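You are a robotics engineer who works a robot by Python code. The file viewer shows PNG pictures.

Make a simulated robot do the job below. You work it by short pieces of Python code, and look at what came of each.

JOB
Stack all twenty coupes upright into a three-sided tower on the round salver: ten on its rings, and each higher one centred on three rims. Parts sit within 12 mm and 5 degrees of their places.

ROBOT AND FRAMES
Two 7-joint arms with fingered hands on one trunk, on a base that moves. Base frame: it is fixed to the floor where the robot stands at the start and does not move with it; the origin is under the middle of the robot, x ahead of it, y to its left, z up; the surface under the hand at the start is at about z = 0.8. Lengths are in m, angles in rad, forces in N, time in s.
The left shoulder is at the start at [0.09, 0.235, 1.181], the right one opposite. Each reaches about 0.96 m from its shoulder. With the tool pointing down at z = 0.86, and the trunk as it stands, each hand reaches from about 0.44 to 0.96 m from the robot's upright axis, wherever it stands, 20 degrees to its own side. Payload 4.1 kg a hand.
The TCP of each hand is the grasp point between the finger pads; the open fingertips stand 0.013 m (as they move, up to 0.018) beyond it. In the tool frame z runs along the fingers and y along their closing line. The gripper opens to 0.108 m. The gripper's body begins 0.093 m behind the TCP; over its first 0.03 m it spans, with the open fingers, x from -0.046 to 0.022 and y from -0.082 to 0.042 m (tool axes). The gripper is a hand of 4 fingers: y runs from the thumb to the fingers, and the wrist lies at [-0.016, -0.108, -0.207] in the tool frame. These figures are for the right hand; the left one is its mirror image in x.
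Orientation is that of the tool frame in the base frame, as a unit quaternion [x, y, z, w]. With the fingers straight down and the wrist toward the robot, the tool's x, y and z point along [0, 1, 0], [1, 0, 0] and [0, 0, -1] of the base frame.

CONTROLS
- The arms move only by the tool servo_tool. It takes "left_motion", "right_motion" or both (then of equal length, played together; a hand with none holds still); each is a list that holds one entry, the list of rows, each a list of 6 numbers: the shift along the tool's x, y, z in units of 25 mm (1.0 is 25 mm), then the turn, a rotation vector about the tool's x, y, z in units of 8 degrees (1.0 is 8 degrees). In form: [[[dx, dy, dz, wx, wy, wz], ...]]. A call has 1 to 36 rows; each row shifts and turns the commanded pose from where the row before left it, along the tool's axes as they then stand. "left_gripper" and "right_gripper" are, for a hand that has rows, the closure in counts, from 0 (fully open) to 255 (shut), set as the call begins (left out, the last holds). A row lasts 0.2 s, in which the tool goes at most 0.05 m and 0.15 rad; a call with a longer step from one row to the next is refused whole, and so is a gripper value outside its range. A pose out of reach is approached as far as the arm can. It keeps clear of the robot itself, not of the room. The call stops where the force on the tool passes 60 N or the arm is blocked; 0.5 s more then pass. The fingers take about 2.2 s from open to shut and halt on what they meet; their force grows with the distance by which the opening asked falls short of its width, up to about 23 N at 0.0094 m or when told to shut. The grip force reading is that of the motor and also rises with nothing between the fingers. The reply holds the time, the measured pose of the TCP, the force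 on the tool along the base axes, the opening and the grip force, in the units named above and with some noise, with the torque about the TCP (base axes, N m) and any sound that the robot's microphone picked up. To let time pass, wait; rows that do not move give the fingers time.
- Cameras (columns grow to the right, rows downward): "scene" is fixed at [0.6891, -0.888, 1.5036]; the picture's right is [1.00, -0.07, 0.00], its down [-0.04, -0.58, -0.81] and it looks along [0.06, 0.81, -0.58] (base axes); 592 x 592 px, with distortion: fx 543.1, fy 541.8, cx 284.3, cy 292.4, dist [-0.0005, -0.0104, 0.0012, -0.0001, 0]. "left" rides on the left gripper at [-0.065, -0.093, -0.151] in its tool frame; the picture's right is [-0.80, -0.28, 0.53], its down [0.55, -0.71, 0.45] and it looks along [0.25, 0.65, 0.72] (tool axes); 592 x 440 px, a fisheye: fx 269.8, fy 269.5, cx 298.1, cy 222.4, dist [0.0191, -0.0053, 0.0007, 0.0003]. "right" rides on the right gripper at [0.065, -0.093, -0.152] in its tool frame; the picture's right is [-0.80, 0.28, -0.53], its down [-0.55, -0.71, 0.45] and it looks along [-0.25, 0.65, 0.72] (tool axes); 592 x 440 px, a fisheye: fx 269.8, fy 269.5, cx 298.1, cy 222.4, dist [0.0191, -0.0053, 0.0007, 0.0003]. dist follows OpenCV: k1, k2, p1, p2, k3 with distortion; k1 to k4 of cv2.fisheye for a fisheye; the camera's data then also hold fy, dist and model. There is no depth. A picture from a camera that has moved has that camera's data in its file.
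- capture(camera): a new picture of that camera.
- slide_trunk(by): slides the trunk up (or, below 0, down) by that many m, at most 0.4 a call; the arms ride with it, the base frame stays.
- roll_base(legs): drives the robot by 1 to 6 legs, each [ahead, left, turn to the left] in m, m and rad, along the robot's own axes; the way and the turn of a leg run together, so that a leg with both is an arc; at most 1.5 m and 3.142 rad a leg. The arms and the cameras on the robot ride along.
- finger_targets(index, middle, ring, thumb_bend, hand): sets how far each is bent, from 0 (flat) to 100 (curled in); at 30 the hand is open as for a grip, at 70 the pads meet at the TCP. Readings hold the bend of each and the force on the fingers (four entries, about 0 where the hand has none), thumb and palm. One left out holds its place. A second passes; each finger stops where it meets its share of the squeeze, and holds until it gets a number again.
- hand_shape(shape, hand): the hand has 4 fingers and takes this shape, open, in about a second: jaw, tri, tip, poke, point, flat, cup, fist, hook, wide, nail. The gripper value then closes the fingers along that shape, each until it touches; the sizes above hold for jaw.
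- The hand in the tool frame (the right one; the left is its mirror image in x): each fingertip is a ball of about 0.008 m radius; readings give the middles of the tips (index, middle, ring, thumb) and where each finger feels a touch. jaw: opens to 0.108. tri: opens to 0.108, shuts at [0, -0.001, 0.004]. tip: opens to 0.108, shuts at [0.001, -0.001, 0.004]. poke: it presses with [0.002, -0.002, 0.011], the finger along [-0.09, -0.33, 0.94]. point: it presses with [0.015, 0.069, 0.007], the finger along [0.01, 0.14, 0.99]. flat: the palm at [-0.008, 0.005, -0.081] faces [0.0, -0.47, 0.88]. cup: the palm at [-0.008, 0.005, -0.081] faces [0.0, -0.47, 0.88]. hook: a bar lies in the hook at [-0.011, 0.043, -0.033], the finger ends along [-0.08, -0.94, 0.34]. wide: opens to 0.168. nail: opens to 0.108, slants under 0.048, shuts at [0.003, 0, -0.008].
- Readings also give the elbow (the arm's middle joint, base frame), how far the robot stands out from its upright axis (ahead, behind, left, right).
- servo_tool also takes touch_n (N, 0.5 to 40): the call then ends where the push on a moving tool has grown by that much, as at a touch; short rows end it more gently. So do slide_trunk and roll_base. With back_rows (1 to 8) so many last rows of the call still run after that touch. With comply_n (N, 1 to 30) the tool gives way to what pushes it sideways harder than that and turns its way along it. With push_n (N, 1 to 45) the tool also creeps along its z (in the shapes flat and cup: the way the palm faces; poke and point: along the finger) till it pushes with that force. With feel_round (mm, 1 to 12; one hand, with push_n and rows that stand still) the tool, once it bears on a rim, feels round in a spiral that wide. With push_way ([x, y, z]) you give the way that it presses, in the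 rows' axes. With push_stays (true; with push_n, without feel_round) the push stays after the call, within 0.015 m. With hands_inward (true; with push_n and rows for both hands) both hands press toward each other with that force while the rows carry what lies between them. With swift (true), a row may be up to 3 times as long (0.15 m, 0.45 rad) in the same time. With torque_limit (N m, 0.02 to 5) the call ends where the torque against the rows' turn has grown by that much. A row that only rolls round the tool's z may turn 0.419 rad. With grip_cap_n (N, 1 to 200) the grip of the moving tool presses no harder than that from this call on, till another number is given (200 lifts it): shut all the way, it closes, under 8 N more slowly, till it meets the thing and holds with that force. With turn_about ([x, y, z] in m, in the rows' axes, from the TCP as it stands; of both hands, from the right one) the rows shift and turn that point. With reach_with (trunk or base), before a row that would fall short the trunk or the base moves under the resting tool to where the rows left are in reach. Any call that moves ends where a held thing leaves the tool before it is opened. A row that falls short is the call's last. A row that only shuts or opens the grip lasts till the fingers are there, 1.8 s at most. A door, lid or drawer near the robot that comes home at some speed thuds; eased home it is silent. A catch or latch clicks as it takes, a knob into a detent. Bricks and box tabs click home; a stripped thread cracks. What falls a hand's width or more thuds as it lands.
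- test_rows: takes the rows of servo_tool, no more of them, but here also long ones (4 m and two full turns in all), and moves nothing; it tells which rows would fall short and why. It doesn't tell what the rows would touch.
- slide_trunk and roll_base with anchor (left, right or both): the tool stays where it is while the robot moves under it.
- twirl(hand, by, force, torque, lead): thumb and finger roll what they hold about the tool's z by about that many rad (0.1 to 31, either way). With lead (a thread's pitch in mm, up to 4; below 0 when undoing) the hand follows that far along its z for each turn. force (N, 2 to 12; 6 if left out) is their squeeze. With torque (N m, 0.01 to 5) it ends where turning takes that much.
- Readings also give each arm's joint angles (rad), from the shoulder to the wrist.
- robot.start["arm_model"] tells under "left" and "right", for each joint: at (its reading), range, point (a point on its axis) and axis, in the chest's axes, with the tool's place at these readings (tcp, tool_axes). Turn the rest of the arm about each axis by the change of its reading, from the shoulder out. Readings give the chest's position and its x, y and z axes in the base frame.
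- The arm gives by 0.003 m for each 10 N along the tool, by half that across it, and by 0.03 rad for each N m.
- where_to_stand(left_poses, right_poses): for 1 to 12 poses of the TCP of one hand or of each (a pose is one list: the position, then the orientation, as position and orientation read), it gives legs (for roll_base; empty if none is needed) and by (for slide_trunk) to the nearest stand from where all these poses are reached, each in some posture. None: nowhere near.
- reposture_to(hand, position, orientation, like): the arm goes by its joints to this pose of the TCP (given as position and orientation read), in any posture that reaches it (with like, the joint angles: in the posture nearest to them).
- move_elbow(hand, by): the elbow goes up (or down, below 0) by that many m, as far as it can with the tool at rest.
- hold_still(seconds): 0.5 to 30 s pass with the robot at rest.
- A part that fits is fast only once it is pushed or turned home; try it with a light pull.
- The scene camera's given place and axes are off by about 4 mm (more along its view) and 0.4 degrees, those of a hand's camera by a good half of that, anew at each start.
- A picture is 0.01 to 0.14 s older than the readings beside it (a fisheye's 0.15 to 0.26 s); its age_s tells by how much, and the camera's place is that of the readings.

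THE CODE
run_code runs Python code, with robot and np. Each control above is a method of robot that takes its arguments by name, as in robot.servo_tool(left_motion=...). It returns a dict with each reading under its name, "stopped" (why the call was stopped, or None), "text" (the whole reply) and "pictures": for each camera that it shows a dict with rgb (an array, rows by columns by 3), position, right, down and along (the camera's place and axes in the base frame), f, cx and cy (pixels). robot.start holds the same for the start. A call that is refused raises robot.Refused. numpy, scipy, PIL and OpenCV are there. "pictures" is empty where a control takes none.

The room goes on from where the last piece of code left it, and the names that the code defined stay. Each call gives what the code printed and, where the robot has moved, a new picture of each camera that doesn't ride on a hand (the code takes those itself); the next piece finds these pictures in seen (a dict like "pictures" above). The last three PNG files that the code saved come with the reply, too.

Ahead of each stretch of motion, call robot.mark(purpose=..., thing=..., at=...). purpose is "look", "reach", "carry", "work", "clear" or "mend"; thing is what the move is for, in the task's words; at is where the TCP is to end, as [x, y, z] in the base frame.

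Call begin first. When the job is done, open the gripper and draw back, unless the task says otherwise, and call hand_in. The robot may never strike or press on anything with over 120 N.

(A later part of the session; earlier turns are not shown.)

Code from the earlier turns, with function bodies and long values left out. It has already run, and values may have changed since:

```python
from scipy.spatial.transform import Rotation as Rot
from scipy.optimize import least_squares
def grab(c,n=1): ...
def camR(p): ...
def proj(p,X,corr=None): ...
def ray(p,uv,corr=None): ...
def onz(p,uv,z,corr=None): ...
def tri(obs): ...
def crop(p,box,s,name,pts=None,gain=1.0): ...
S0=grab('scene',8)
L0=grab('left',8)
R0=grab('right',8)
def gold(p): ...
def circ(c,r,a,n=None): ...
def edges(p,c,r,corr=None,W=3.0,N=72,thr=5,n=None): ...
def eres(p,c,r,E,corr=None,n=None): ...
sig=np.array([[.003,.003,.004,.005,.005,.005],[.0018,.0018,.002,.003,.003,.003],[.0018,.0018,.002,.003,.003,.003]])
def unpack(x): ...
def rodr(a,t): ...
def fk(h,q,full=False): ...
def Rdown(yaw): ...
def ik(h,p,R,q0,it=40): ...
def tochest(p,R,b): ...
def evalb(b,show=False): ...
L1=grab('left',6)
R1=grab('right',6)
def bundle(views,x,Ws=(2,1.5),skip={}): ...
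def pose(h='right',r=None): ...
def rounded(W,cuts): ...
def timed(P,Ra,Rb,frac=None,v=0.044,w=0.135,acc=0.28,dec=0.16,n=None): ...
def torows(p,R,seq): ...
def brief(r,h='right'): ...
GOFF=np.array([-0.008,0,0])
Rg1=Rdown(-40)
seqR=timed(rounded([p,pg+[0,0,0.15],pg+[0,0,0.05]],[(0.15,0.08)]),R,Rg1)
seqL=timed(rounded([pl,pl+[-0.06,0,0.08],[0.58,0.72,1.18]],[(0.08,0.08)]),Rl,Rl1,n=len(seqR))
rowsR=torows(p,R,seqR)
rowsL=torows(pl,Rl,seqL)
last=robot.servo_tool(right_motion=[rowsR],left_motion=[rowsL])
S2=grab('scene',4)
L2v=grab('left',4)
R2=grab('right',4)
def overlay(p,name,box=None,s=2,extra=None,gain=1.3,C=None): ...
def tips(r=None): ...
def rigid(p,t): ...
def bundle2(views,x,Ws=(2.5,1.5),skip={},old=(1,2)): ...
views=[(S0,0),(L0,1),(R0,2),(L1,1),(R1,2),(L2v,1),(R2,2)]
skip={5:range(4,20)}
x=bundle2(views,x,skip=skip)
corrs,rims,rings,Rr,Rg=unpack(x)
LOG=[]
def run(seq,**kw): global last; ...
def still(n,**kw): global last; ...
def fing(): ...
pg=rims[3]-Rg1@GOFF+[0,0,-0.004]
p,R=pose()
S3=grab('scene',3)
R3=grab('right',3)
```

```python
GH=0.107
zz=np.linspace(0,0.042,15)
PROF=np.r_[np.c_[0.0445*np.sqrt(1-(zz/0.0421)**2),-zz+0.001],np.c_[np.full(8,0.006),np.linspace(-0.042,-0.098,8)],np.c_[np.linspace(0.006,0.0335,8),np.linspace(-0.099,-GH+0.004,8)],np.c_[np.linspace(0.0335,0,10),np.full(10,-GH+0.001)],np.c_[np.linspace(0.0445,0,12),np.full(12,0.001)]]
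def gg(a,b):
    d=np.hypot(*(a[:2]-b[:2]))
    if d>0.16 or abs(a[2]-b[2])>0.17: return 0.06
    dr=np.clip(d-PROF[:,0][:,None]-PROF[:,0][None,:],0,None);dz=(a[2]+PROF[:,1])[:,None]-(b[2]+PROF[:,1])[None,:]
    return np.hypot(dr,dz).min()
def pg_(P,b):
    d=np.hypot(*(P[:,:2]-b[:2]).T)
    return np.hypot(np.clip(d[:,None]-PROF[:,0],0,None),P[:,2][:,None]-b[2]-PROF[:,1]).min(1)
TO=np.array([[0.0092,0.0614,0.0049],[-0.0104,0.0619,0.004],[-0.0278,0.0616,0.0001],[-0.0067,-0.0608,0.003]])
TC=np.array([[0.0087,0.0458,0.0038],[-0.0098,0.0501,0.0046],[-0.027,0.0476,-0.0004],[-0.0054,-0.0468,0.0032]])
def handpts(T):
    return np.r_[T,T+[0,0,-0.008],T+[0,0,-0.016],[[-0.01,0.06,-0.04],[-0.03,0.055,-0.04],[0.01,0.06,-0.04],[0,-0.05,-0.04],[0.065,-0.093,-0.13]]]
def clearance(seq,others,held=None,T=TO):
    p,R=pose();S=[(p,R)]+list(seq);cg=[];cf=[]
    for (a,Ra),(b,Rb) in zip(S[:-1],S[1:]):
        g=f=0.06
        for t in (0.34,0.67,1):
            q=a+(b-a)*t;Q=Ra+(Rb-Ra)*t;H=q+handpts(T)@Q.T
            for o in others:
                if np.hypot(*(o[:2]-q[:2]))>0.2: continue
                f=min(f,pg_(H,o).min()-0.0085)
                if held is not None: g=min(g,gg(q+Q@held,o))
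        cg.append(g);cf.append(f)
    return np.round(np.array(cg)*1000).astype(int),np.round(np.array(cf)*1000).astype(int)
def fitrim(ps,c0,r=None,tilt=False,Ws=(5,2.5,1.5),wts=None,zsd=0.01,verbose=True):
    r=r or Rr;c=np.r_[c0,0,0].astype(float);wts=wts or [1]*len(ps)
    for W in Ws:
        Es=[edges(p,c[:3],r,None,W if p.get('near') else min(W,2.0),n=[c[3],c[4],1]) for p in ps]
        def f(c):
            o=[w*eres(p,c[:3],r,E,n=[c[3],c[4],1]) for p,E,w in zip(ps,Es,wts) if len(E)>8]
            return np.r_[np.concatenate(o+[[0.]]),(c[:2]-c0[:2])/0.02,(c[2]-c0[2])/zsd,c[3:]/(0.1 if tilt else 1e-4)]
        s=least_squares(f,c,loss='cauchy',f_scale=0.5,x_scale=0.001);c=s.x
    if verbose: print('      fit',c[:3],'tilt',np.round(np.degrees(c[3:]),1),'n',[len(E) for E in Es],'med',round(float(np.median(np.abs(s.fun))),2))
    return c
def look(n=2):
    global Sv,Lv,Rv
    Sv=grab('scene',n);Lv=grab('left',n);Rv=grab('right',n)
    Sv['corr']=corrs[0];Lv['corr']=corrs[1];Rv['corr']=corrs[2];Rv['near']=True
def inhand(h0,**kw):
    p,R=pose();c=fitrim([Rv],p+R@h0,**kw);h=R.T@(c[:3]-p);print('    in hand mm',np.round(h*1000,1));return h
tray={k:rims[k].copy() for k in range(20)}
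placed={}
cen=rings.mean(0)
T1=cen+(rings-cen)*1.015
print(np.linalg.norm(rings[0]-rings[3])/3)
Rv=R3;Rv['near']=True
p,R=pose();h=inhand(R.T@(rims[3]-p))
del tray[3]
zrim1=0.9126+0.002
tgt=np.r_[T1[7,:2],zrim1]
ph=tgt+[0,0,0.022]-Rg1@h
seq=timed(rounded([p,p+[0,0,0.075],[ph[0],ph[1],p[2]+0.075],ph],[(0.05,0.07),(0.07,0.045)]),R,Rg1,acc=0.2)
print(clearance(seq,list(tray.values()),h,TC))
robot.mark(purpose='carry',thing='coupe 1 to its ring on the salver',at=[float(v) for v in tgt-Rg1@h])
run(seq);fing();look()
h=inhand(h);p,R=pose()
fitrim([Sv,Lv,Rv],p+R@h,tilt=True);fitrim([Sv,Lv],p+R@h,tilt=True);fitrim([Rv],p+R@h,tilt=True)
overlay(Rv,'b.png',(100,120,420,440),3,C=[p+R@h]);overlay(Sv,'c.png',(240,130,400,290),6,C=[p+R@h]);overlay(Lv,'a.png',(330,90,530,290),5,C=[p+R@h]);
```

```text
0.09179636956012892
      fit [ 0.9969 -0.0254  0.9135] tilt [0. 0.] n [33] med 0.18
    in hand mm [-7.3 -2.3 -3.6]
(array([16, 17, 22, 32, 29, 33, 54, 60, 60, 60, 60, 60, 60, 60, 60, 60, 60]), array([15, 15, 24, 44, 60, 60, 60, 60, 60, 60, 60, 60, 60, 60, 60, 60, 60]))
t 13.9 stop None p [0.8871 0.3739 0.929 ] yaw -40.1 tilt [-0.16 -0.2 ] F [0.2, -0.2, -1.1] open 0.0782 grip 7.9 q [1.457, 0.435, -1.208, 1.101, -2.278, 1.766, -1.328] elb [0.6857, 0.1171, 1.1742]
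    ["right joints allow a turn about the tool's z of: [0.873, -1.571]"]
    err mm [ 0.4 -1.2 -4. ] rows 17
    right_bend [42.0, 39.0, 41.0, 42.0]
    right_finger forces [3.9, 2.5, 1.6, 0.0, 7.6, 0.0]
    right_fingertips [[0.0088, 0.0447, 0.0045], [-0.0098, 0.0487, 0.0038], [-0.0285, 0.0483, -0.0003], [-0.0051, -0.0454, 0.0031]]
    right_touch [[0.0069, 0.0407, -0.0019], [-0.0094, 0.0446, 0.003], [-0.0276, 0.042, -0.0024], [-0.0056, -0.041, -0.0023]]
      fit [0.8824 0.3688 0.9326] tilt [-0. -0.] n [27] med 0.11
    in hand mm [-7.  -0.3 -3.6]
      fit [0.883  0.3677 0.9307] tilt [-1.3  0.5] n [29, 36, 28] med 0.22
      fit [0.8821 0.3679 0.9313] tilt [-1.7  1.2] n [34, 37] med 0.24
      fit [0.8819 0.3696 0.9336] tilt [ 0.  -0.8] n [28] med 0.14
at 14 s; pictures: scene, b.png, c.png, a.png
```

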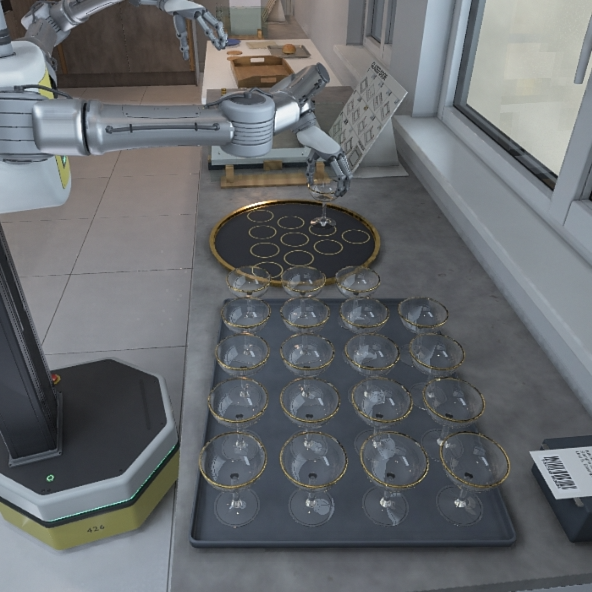

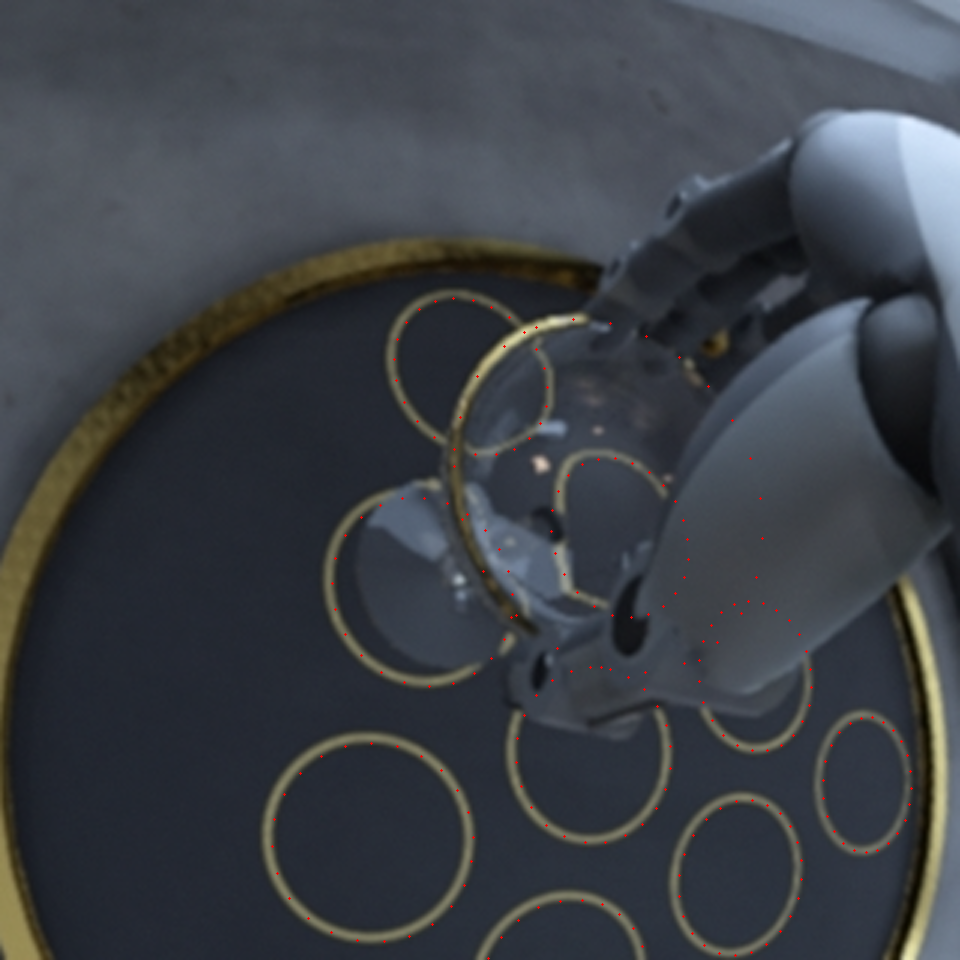

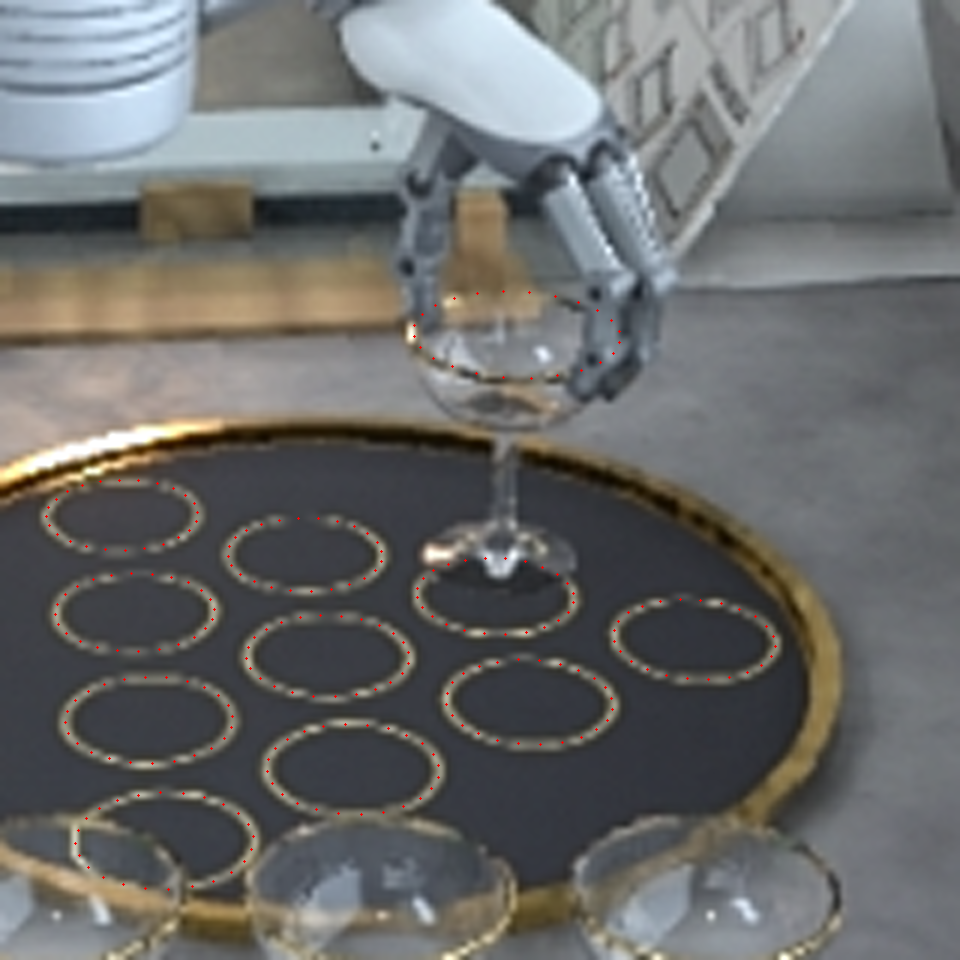

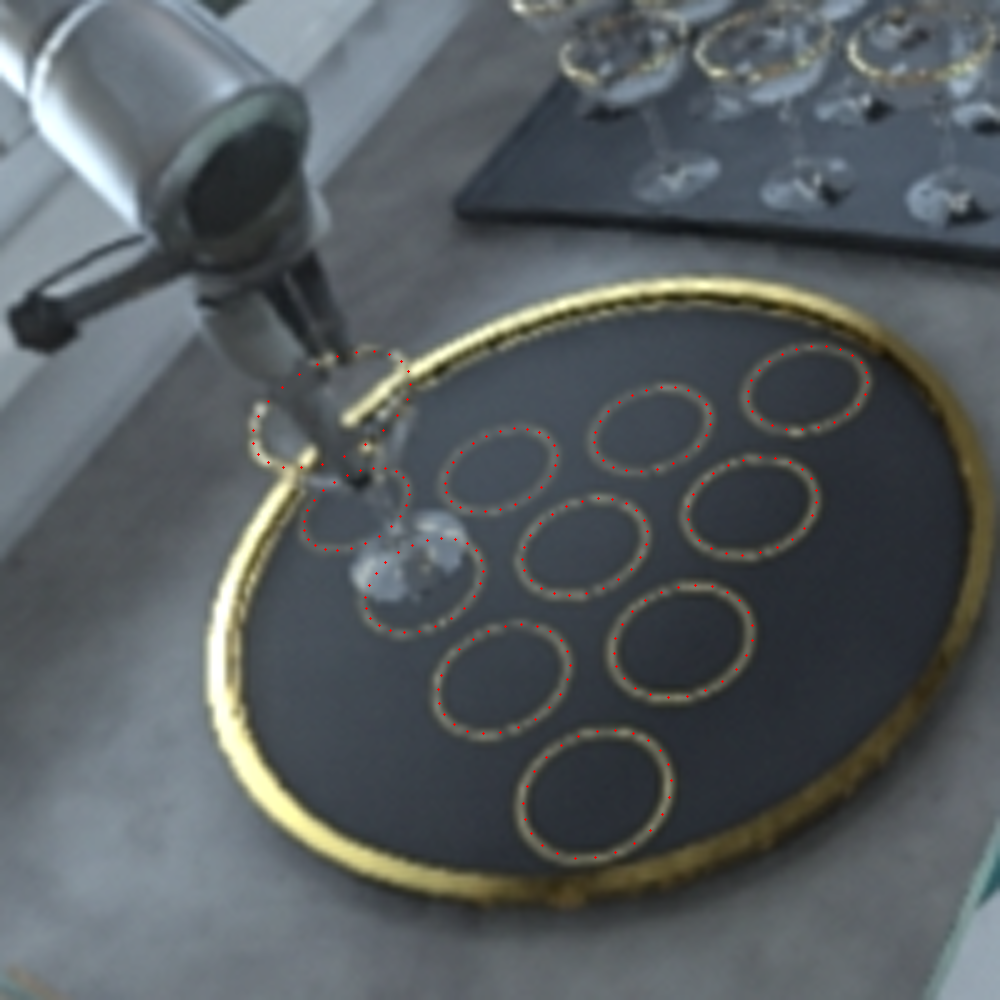

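```python
def landmarks():
    return [(c,Rg) for c in rings]+[(c,Rr) for c in placed.values()]
def localize(p,marks,Ws=(4,2,1.5),sd=(0.002,0.002),verbose=True,minn=20):
    c0=np.array(p['corr']);d=np.zeros(6);sv=np.array([sd[0]]*3+[sd[1]]*3)
    for W in Ws:
        X=[];EE=[]
        for c,r in marks:
            E=edges(p,c,r,c0+d,W)
            if len(E)>minn: X.append(circ(c,r,E[:,0]));EE.append(E)
        if not X: return p
        X=np.vstack(X);E=np.vstack(EE)
        f=lambda d:np.r_[((proj(p,X,c0+d)-E[:,1:3])*E[:,3:5]).sum(1),d/sv*0.5]
        s=least_squares(f,d,loss='cauchy',f_scale=0.5,x_scale=0.001);d=s.x
    q=dict(p);q['corr']=c0+d
    if verbose: print('      loc',np.round(d*1000,1),'circles',len(EE),'med',round(float(np.median(np.abs(s.fun))),2))
    return q
Rq=localize(Rv,landmarks());Lq=localize(Lv,landmarks());Sq=localize(Sv,landmarks())
fitrim([Rq],p+R@h);fitrim([Rq,Lq,Sq],p+R@h,tilt=True);fitrim([Lq,Sq],p+R@h);print(T1[7])
views.append((Rv,2));skip[7]=list(range(20))+[27,28,29]
views.append((R3,2));skip[8]=[3]
xt=bundle2(views,x,skip=skip)
print(unpack(xt)[1][[0,3,16,19]],unpack(xt)[2][[0,3,5,9]])
```

```text
loc [ 0.7  1.1 -0.4  1.4 -1.2  3.7] circles 9 med 0.09
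      loc [ 0.2 -1.9 -0.   2.8 -1.8  0.5] circles 10 med 0.07
      loc [ 0.2 -1.2 -0.3  0.7  0.3 -0.3] circles 10 med 0.1
      fit [0.8808 0.3681 0.9326] tilt [-0. -0.] n [27] med 0.11
      fit [0.8812 0.3673 0.9313] tilt [-0.5  0.8] n [28, 39, 33] med 0.19
      fit [0.8817 0.3669 0.931 ] tilt [-0.  0.] n [37, 33] med 0.25
[0.8803 0.3709 0.8075]
med 0.09201672843838248 [0.9125 0.8073 0.0432 0.0347] odo [0.0018 0.0011 0.0003]
[[-0.0049 -0.0023  0.0008 -0.0015 -0.0024  0.0031]
 [-0.0004  0.0017  0.0003  0.0009 -0.0049  0.001 ]
 [-0.0019 -0.0005 -0.0011  0.     -0.0041 -0.0002]]
sd [0.0008 0.0008 0.001  0.001  0.0009 0.001 ]
[[-0.0002 -0.0001  0.     -0.0001 -0.0001  0.0002]
 [ 0.0003  0.0004  0.0004  0.0005 -0.0005 -0.0003]
 [ 0.     -0.      0.0001  0.0011  0.0009  0.0003]
 [-0.0002 -0.0003 -0.0006 -0.0017 -0.0005  0.0004]
 [ 0.0001  0.0003 -0.0004 -0.0006  0.0002 -0.0023]
 [-0.0001  0.0002  0.0002  0.0013  0.0002  0.    ]
 [-0.0007 -0.0007  0.0005 -0.0008 -0.0007  0.0002]
 [ 0.0007  0.0005 -0.0003  0.0006 -0.0006  0.001 ]
 [-0.0003 -0.0001  0.     -0.0003 -0.0004  0.0007]]
[[ 0.6813 -0.0061  0.9125]
 [ 0.9984 -0.0276  0.9125]
 [ 0.6521 -0.4283  0.9125]
 [ 0.9695 -0.4501  0.9125]] [[0.7186 0.4577 0.8073]
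 [0.725  0.1822 0.8073]
 [0.8014 0.3219 0.8073]
 [0.9606 0.3259 0.8073]]
at 14 s; pictures: none, as the robot has not moved
```

```python
x=xt;corrs,rims,rings,Rr,Rg=unpack(x)
for p_,ci in views: p_['corr']=corrs[ci]
tray={k:rims[k].copy() for k in tray}
cen=rings.mean(0);T1=cen+(rings-cen)*1.015
Sv['corr']=corrs[0];Lv['corr']=corrs[1];Rv['corr']=corrs[2]
Rq=localize(Rv,landmarks());Lq=localize(Lv,landmarks());Sq=localize(Sv,landmarks())
LFIX=Lq;SFIX=Sq
p,R=pose()
c=fitrim([Rq,Lq,Sq],p+R@h)[:3]
tgt=np.r_[T1[7,:2],0.9148]
d=tgt-c;print(d)
pe=p+d
seq=[(p+d*[0.3,0.3,0]+[0,0,-0.003],Rg1),(p+d*[0.75,0.75,0]+[0,0,-0.0075],Rg1),(pe+[0,0,0.006],Rg1),(pe+[0,0,0.004],Rg1)]+[(pe+[0,0,0.003-0.001*i],Rg1) for i in range(9)]
run(seq,touch_n=2.0);fing();print(pose()[0]-pe)
look();p,R=pose();h=inhand(h)
Rq=localize(Rv,landmarks());Lq=localize(Lv,landmarks());Sq=localize(Sv,landmarks())
c=fitrim([Rq,Lq,Sq],p+R@h,tilt=True);print(c[:3]-tgt)
overlay(Rq,'b.png',(100,120,420,440),3,C=[c]);overlay(Sq,'c.png',(270,150,370,250),9,C=[c]);
```

```text
loc [ 0.3  0.4 -0.1  1.4 -0.7  2.8] circles 9 med 0.07
      loc [-0.1 -1.5  0.2  2.7 -1.9  0.4] circles 10 med 0.07
      loc [ 0.3 -1.2 -0.5  0.7  0.3 -0.2] circles 10 med 0.1
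      fit [0.882  0.367  0.9311] tilt [-0.  0.] n [28, 37, 33] med 0.22
[-0.0009  0.0035 -0.0163]
t 17.2 stop stopped in row 13 (right hand): the force on the tool changed by as much as was asked; the commanded pose now lies on the row's line, as far along as the tool got p [0.8869 0.3788 0.9097] yaw -40.1 tilt [-0.06 -0.15] F [-0.2, -0.8, 0.4] open 0.0782 grip 8.0 q [1.44, 0.412, -1.223, 1.075, -2.292, 1.74, -1.319] elb [0.683, 0.1219, 1.1648]
    ["right joints allow a turn about the tool's z of: [0.873, -1.571]", "stopped in row 13 (right hand): the force on the tool changed by as much as was asked; the commanded pose now lies on the row's line, as far along as the tool got"]
    err mm [0.7 1.4 2. ] rows 13
    right_bend [42.0, 39.0, 41.0, 42.0]
    right_finger forces [3.6, 2.3, 1.9, 0.0, 7.1, 0.1]
    right_fingertips [[0.0088, 0.0447, 0.0045], [-0.0093, 0.0491, 0.0048], [-0.0264, 0.047, 0.0001], [-0.0051, -0.0454, 0.0031]]
    right_touch [[0.0068, 0.0408, -0.0014], [-0.0088, 0.0423, 0.0029], [-0.026, 0.0415, -0.0019], [-0.0055, -0.041, -0.0034]]
[ 0.0007  0.0014 -0.003 ]
      fit [0.8815 0.3734 0.9159] tilt [0. 0.] n [29] med 0.08
    in hand mm [-7.6 -0.6 -6.2]
      loc [ 0.2  0.5  1.1  0.9 -1.7  2.4] circles 8 med 0.07
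      loc [ 0.2 -1.6 -0.1  2.4 -1.3  0.3] circles 10 med 0.07
      loc [ 0.3 -1.1 -0.4  0.7  0.3 -0.4] circles 10 med 0.11
      fit [0.8813 0.372  0.9146] tilt [-0.3  0.1] n [29, 34, 27] med 0.18
[ 0.0002  0.0015 -0.0002]
at 17 s; pictures: scene, b.png, c.png
```

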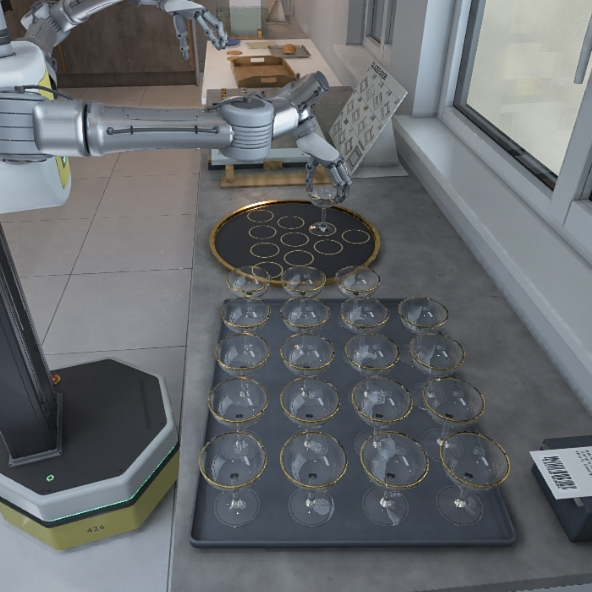

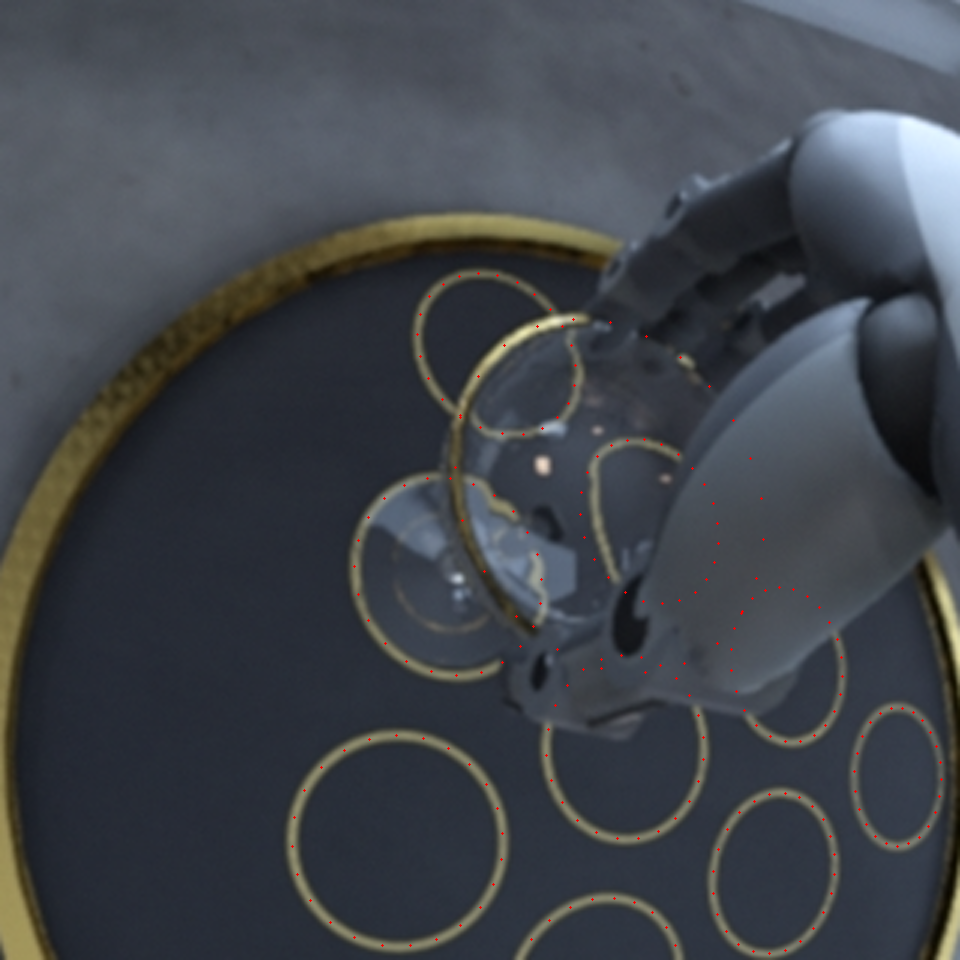

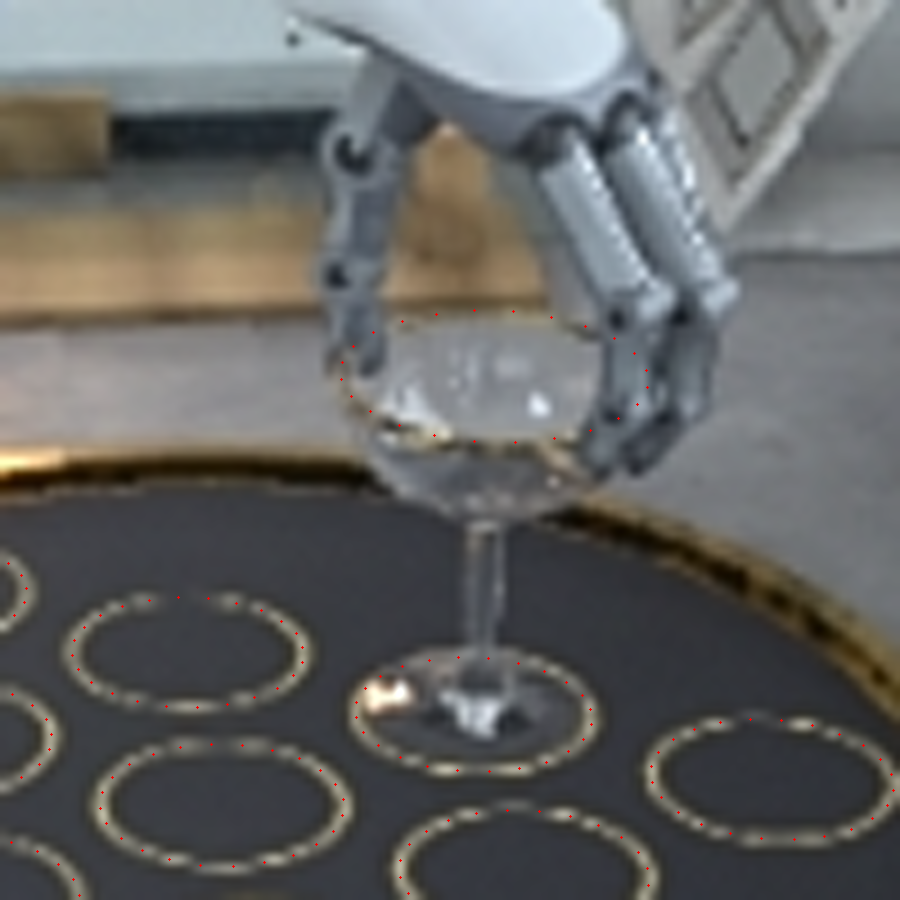

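```python
print(robot.capture(camera='right').keys())
# tool -> right camera mount, to read the pose that goes with a picture
p,R=pose();MNT_t=R.T@(Rv['position']-p);MNT_R=camR(Rv)@R;print(MNT_t,MNT_R)
def yawof(R): return np.degrees(np.arctan2(R[1,1],R[0,1]))
def look(n=2):
    global Sv,Lv,Rv
    Sv=grab('scene',n);Lv=grab('left',n);Rv=grab('right',n)
    Sv['corr']=SFIX['corr'];Rv['corr']=corrs[2];Rv['near']=True
    for k in ('position','right','down','along','corr'): Lv[k]=LFIX[k]
def release(name,up=0.045,grip=0,side=(0,0)):
    p,R=pose();Rn=Rdown(yawof(R));pe=p+[side[0],side[1],up]
    robot.mark(purpose='clear',thing=name,at=[float(v) for v in pe])
    seq=[(p,R)]+timed(rounded([p,p+[0,0,up*0.6],pe],[(0.01,0.01)]),R,Rn,v=0.02,acc=0.25,dec=0.35)
    run(seq,right_gripper=grip)
def survey(keys=None,tilt=False,show=True):
    global Rq
    look();Rq=localize(Rv,landmarks(),verbose=show)
    for k in (keys or list(placed)):
        c=fitrim([Rq,Lv,Sv],placed[k],tilt=tilt,Ws=(3.5,2,1.5),zsd=0.001,verbose=False)
        if show: print('    ',k,c[:3],'moved',np.round((c[:3]-placed[k])*1000,1),'off aim',np.round((c[:2]-AIM[k][:2])*1000,1),'tilt',np.round(np.degrees(c[3:]),1))
        placed[k]=c[:3]
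AIM={7:tgt}
release('coupe 1 on the salver')
placed[7]=c[:3]
survey(tilt=True)
overlay(Rq,'b.png',(100,120,420,440),3,C=list(placed.values()));
```

```text
dict_keys(['stopped', 'text', 'taken', 'pictures'])
[ 0.065  -0.0925 -0.1526] [[-0.7976  0.2848 -0.5317]
 [-0.5501 -0.7051  0.4475]
 [-0.2475  0.6494  0.719 ]]
t 24.6 stop None p [0.8882 0.378  0.954 ] yaw -40.1 tilt [-0.16 -0.2 ] F [-0.8, -0.1, 0.3] open 0.1024 grip 0.1 q [1.499, 0.44, -1.208, 1.094, -2.248, 1.787, -1.342] elb [0.6894, 0.1155, 1.1924]
    ["right joints allow a turn about the tool's z of: [0.873, -1.571]"]
    err mm [ 1.3 -0.8 -0.7] rows 7
      loc [ 0.9 -0.8  1.1  1.6  2.2  0.9] circles 10 med 0.07
     7 [0.8813 0.3721 0.9145] moved [-0.   0.1 -0.1] off aim [0.2 1.5] tilt [-0.5 -0.1]
at 25 s; pictures: scene, b.png
```

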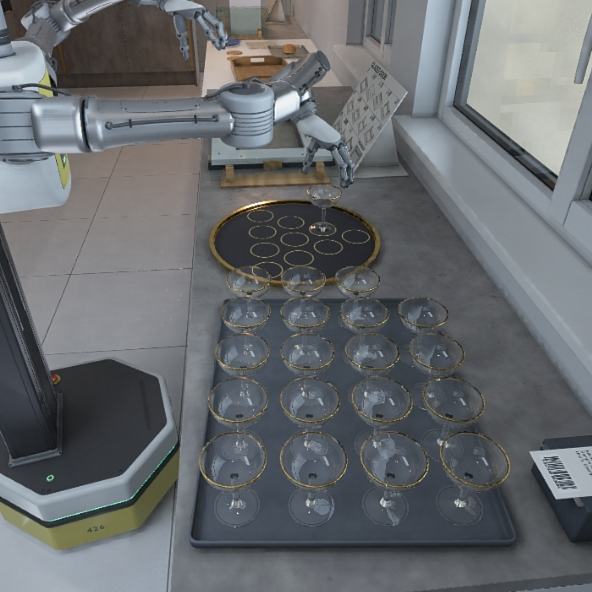

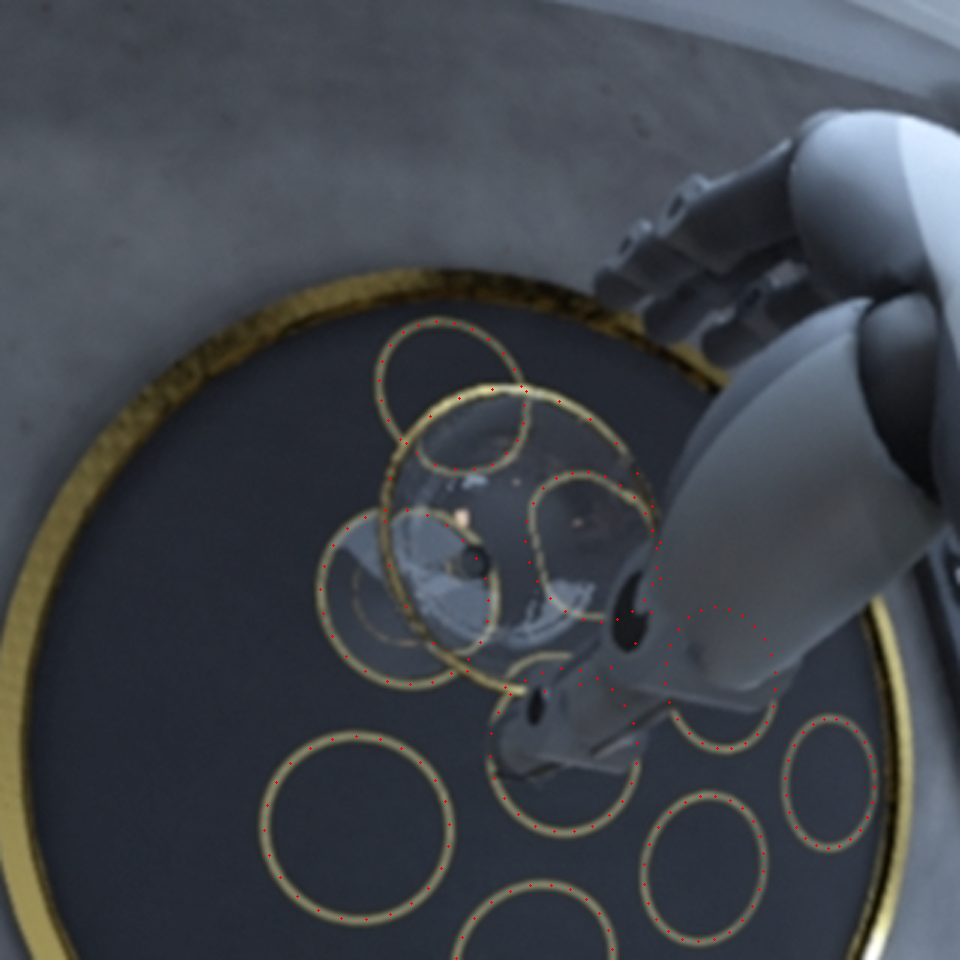

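```python
NPL=[1]
def others(excl=None): return [v for k,v in tray.items() if k!=excl]+list(placed.values())
def pick(k,yaw=-40,goff=None,depth=0.0045,ztravel=None,via=None,dry=False,close=True):
    global HELD,HZ
    goff=GOFF if goff is None else np.array(goff)
    p,R=pose();Rn=Rdown(yaw);pg=tray[k]-Rn@goff-[0,0,depth]
    zt=ztravel or max(p[2]+0.015,0.99)
    W=[p]+(via if via is not None else [p+(pg-p)*[0.25,0.25,0]+[0,0,zt-p[2]]])+[[pg[0],pg[1],1.0],pg]
    seq=timed(rounded(W,[(0.08,0.08)]*(len(W)-3)+[(0.09,0.055)]),R,Rn,dec=0.11)
    cg,cf=clearance(seq,others(k));cg2,cf2=clearance(seq,[tray[k]])
    print('pick',k,'rows',len(seq),'finger clearance',cf.min(),'own',cf2.min())
    assert cf.min()>=5 and cf2.min()>=2,(cf,cf2)
    t=robot.test_rows(right_motion=[torows(p,R,seq)])['text'];assert t.startswith('every row'),t
    if dry: return seq
    robot.mark(purpose='reach',thing=f'coupe {NPL[0]+1} on the tray',at=[float(v) for v in pg])
    run(seq,right_gripper=0);assert not last['stopped']
    if close: grip(k)
def grip(k):
    global HELD
    p,R=pose();e=R.T@(tray[k]-p);print('    rim in tool before closing mm',np.round(e*1000,1))
    assert abs(e[1])<0.005 and -0.010<e[2]<-0.001,e
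    still(1,right_gripper=255,grip_cap_n=8);fing()
    assert 0.070<last['right_opening']<0.088
    p,R=pose();HELD=R.T@(tray[k]-p);del tray[k];NPL[0]+=1
def carry(key,aim,yaw,out,high=None,hover=0.020,off=0.006,dry=False,via=None):
    global CUR
    aim=np.array(aim,float);p,R=pose();Rn=Rdown(yaw);o=np.array([np.cos(np.radians(out)),np.sin(np.radians(out)),0])
    pe=aim-Rn@HELD;ph=pe+o*off+[0,0,hover]
    best=None
    for lift,far in ([(0.06,0.05),(0.06,0.10),(0.15,0.025)] if high is None else [high]):
        z1=pe[2]+lift
        B=pe+o*far;B[2]=z1
        A=p+[0,0,min(z1-p[2],0.16)]
        W=[p,A]+(via or [])+[B,ph]
        seq=timed(rounded(W,[(min(0.04+max(0,A[2]-p[2]-0.06)*0.6,0.1),0.08)]+[(0.08,0.08)]*len(via or [])+[(0.06,0.05)]),R,Rn,acc=0.2,dec=0.11)
        cg,cf=clearance(seq,others(),HELD,TC)
        print('carry',key,(lift,far),'rows',len(seq),'glass',cg.min(),cg[:-4].min(),'fingers',cf.min())
        if cg[:-4].min()>=12 and cg.min()>=8 and cf.min()>=8: best=seq;break
    assert best is not None,(cg,cf)
    t=robot.test_rows(right_motion=[torows(p,R,best)])['text'];assert t.startswith('every row'),t
    if dry: return best
    AIM[key]=aim;CUR=(key,aim,Rn,o)
    robot.mark(purpose='carry',thing=f'coupe {NPL[0]} to its place in the tower',at=[float(v) for v in pe])
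    run(best);assert not last['stopped'];assert 0.070<last['right_opening']<0.088
    return measure()
def measure():
    global Rq,CNOW,HELD
    look();p,R=pose()
    pc=Rv['position']-(camR(Rv).T@MNT_R)@MNT_t
    Rq=localize(Rv,landmarks())
    g=p+R@HELD
    c1=fitrim([Rq],g,zsd=0.0007);c2=fitrim([Rq,Lv,Sv],c1[:3],tilt=True,zsd=0.0015,Ws=(2,1.5))
    CNOW=(c1[:3]+c2[:3])/2
    print('    cam-vs-read',np.round((pc-p)*1000,1),'seen-expected',np.round((CNOW-g)*1000,1),'seen-aim',np.round((CNOW-CUR[1])*1000,1))
    overlay(Rq,'b.png',(60,100,440,440),2,C=[CNOW]+list(placed.values()))
    return c2
ZR1=0.9145
pick(2)
carry(9,np.r_[T1[9,:2],ZR1],18,-28.5)
```

```text
pick 2 rows 17 finger clearance 13 own 8
t 29.1 stop None p [ 0.8953 -0.016   0.9086] yaw -39.9 tilt [ 0.25 -0.26] F [-1.0, -0.1, 0.9] open 0.1024 grip 0.1 q [1.185, 1.312, -1.239, 1.63, -2.18, 1.408, -1.524] elb [0.5932, -0.2055, 1.205]
    ["right joints allow a turn about the tool's z of: [5.061, -1.047]"]
    err mm [-2.5 -1.7  0.6] rows 17
    rim in tool before closing mm [-5.1  0.8 -3.9]
t 30.8 stop None p [ 0.8965 -0.0155  0.9078] yaw -39.9 tilt [ 0.2  -0.16] F [0.0, -0.2, 0.9] open 0.0772 grip 7.6 q [1.185, 1.311, -1.241, 1.63, -2.18, 1.407, -1.524] elb [0.5932, -0.2055, 1.205]
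    ["right joints allow a turn about the tool's z of: [5.061, -1.047]"]
    right_bend [42.0, 39.0, 41.0, 42.0]
    right_finger forces [4.4, 2.2, 1.5, 0.0, 7.9, 0.1]
    right_fingertips [[0.0071, 0.046, 0.0043], [-0.0105, 0.0486, 0.0036], [-0.0271, 0.0466, 0.0], [-0.0042, -0.0458, 0.0023]]
    right_touch [[0.0072, 0.042, -0.0011], [-0.0091, 0.0425, 0.003], [-0.0244, 0.0417, -0.0019], [-0.0062, -0.0405, -0.0032]]
carry 9 (0.06, 0.05) rows 17 glass 15 17 fingers 13
t 35.5 stop None p [0.9661 0.3286 0.9318] yaw 17.7 tilt [0.11 0.35] F [0.3, -0.5, -1.0] open 0.0772 grip 7.7 q [1.367, 0.728, -1.194, 1.145, -2.04, 1.045, -2.414] elb [0.6864, -0.006, 1.1715]
    ["right joints allow a turn about the tool's z of: [1.571, -0.349]"]
    err mm [-0.  -0.4  2. ] rows 17
      loc [-1.5 -1.5  1.8  4.7  3.4  4.6] circles 6 med 0.15
      fit [0.969  0.3248 0.9365] tilt [ 0. -0.] n [28] med 0.12
      fit [0.969  0.3248 0.9361] tilt [ 0.3 -0.4] n [28, 32, 46] med 0.18
    cam-vs-read [0.3 0.5 0.2] seen-expected [ 0.8  2.1 -0.2] seen-aim [ 6.  -1.2 21.8]
at 35 s; pictures: scene, b.png
```

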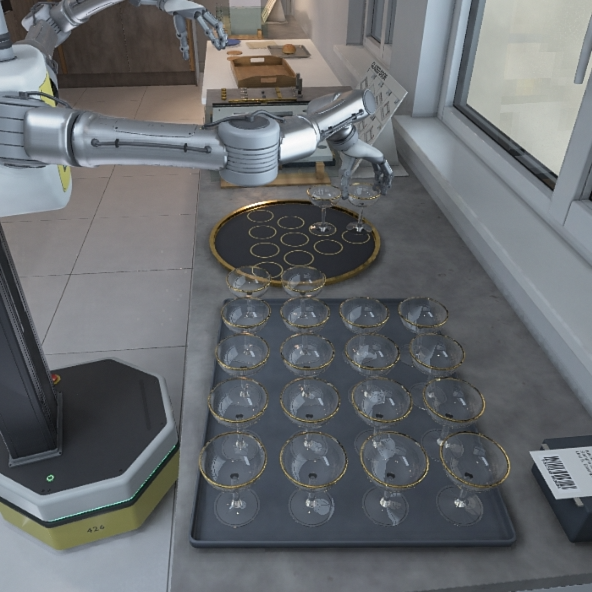

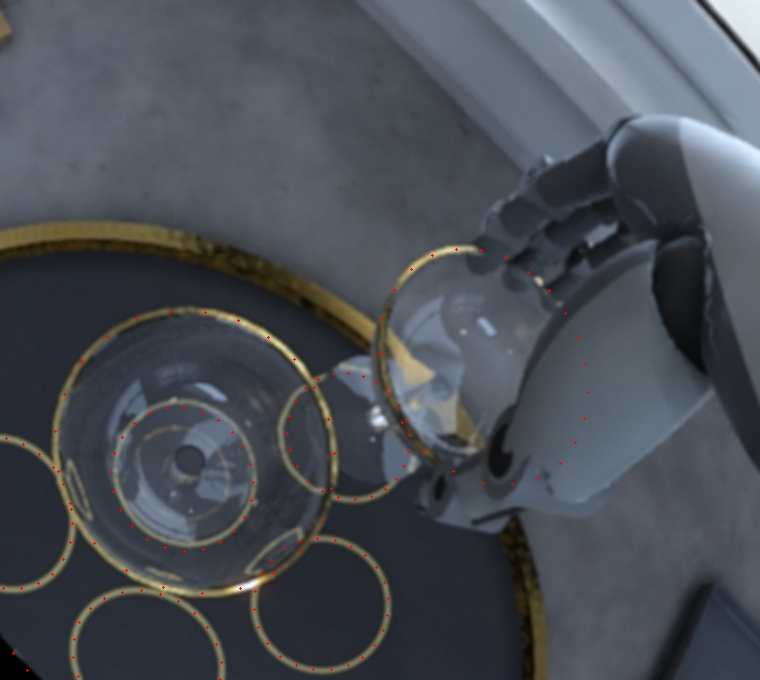

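```python
def setdown(touch=1.5,beyond=0.006):
    key,aim,Rn,o=CUR;p,R=pose();d=aim-CNOW
    assert np.hypot(*d[:2])<0.014 and -0.03<d[2]<-0.010,d
    pe=p+d;H=-d[2]
    hs=[H-0.003,H-0.003-(H-0.009)*0.5,0.006,0.0035];fr=[0.25,0.7,0.95,1]
    seq=[(np.r_[p[:2]+d[:2]*f,pe[2]+z],Rn) for z,f in zip(hs,fr)]+[(pe+[0,0,z],Rn) for z in np.arange(0.002,-beyond-1e-6,-0.0014)]
    run(seq,touch_n=touch)
    print('    vs expected contact mm',np.round((pose()[0]-pe)*1000,1))
    return bool(last['stopped']) and abs(pose()[0][2]-pe[2])<0.005,CNOW+pose()[0]-p
def finish(grip=0,keys=None,**kw):
    ok,c=setdown()
    if not ok: print('NOT RELEASED');return False
    key=CUR[0]
    release(f'coupe {NPL[0]} in the tower',grip=grip,**kw)
    placed[key]=np.r_[c[:2],CUR[1][2]]
    survey(keys)
    overlay(Rq,'b.png',(60,100,440,440),2,C=list(placed.values()))
    return True
finish()
print(last['right_fingertips'])
```

```text
t 38.0 stop stopped in row 9 (right hand): the force on the tool changed by as much as was asked; the commanded pose now lies on the row's line, as far along as the tool got p [0.9616 0.3314 0.9095] yaw 18.2 tilt [0.13 0.19] F [0.7, 0.3, -0.3] open 0.0778 grip 7.7 q [1.342, 0.719, -1.21, 1.155, -2.063, 1.019, -2.395] elb [0.6874, -0.0027, 1.1617]
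    ["right joints allow a turn about the tool's z of: [1.571, -0.349]", "stopped in row 9 (right hand): the force on the tool changed by as much as was asked; the commanded pose now lies on the row's line, as far along as the tool got"]
    err mm [1.5 1.6 4.5] rows 10
    vs expected contact mm [ 1.5  1.6 -0.5]
t 40.8 stop None p [0.9622 0.33   0.9538] yaw 18.1 tilt [ 0.05 -0.32] F [0.8, 0.2, 0.7] open 0.1066 grip 0.1 q [1.4, 0.744, -1.196, 1.168, -2.018, 1.082, -2.419] elb [0.6886, -0.0037, 1.1844]
    ["right joints allow a turn about the tool's z of: [1.571, -0.349]"]
    err mm [ 0.6 -1.4 -0.7] rows 7
      loc [-4.  -2.5  1.5  4.4  2.1  3.8] circles 7 med 0.14
     7 [0.8813 0.3721 0.9148] moved [-0.   0.   0.3] off aim [0.2 1.5] tilt [-0.  0.]
     9 [0.963  0.3262 0.9138] moved [-1.4 -1.4 -0.7] off aim [0.  0.2] tilt [-0.  0.]
[[0.0093, 0.0611, 0.0033], [-0.01, 0.0625, 0.0043], [-0.0269, 0.062, 0.0006], [-0.0065, -0.0613, 0.0027]]
at 41 s; pictures: scene, b.png
```

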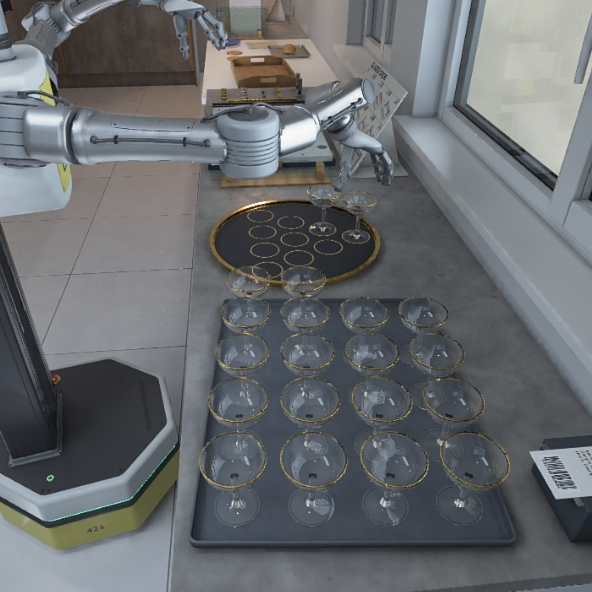

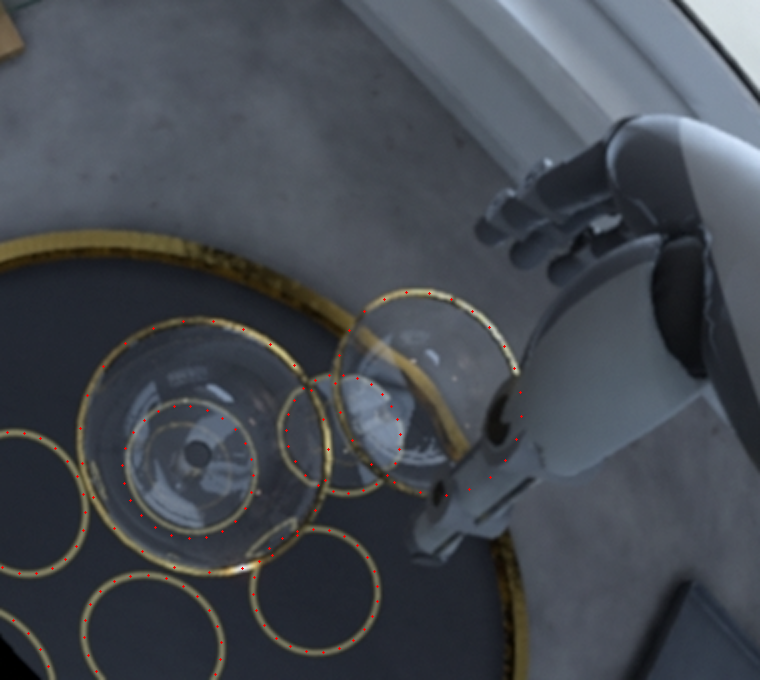

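```python
def landmarks():
    cur=CUR[0]
    return [(c,Rg) for i,c in enumerate(rings) if i not in placed and i!=cur]+[(c,Rr) for c in placed.values()]
def yawclear(aim,yaws,goff=None,oth=None,T=None):
    goff=GOFF if goff is None else np.array(goff);out=[];oth=list(placed.values()) if oth is None else oth
    for y in yaws:
        Rn=Rdown(y);q=aim-Rn@goff-[0,0,0.0045]
        H=q+np.r_[handpts(TO if T is None else T),handpts(TC)]@Rn.T
        out.append((y,round(1000*(min(pg_(H,o).min() for o in oth)-0.0085),1)))
    return out
print(yawclear(np.r_[T1[8,:2],ZR1],range(-55,-15,5)))
print(yawclear(tray[1],range(-55,-15,5),oth=others(1)))
pick(1)
carry(8,np.r_[T1[8,:2],ZR1],-36,-118.5)
```

```text
[(-55, np.float64(1.4)), (-50, np.float64(6.5)), (-45, np.float64(11.7)), (-40, np.float64(16.9)), (-35, np.float64(16.5)), (-30, np.float64(12.4)), (-25, np.float64(8.5)), (-20, np.float64(3.1))]
[(-55, np.float64(-1.5)), (-50, np.float64(2.8)), (-45, np.float64(7.7)), (-40, np.float64(12.9)), (-35, np.float64(10.5)), (-30, np.float64(6.0)), (-25, np.float64(1.8)), (-20, np.float64(-1.8))]
pick 1 rows 17 finger clearance 13 own 8
t 44.6 stop None p [ 0.7907 -0.006   0.909 ] yaw -39.9 tilt [-0.2   0.16] F [-0.1, 0.4, 0.6] open 0.1066 grip 0.0 q [1.161, 1.438, -1.255, 2.002, -2.175, 1.515, -1.295] elb [0.5574, -0.239, 1.22]
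    ["right joints allow a turn about the tool's z of: [4.887, -1.222]"]
    err mm [-1.4  0.9  1. ] rows 17
    rim in tool before closing mm [-7.8  1.6 -3.5]
t 46.8 stop None p [ 0.7919 -0.0058  0.9093] yaw -39.9 tilt [-0.2   0.16] F [-0.4, -0.3, 0.4] open 0.0802 grip 7.7 q [1.161, 1.438, -1.255, 2.0, -2.175, 1.515, -1.297] elb [0.5609, -0.237, 1.2226]
    ["right joints allow a turn about the tool's z of: [4.887, -1.222]"]
    right_bend [43.0, 40.0, 42.0, 39.0]
    right_finger forces [4.2, 1.4, 1.0, 0.1, 6.3, 0.0]
    right_fingertips [[0.0088, 0.044, 0.0044], [-0.0097, 0.0478, 0.0043], [-0.0282, 0.0455, -0.0001], [-0.005, -0.0476, 0.0023]]
    right_touch [[0.0072, 0.0404, 0.0001], [-0.0092, 0.0426, 0.0027], [-0.0268, 0.0405, -0.0005], [-0.0059, -0.043, -0.0021]]
carry 8 (0.06, 0.05) rows 15 glass 14 17 fingers 16
t 51.1 stop None p [0.8839 0.28   0.9293] yaw -36.1 tilt [-0.21  0.15] F [-0.2, -0.3, -0.8] open 0.0769 grip 7.8 q [1.424, 0.71, -1.258, 1.403, -2.201, 1.712, -1.339] elb [0.6859, 0.0102, 1.1857]
    ["right joints allow a turn about the tool's z of: [1.571, -1.396]"]
    err mm [-1.1  0.3 -2. ] rows 15
      loc [-0.5 -0.5  0.7  5.1  0.7  6.9] circles 7 med 0.12
      fit [0.8785 0.2743 0.935 ] tilt [-0. -0.] n [28] med 0.11
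      fit [0.8786 0.2741 0.9344] tilt [-0.7 -0.4] n [28, 42, 37] med 0.13
    cam-vs-read [ 0.2 -0.7  1.2] seen-expected [-0.9  1.8  2.2] seen-aim [-4.8 -3.2 20.2]
at 51 s; pictures: scene, b.png
```

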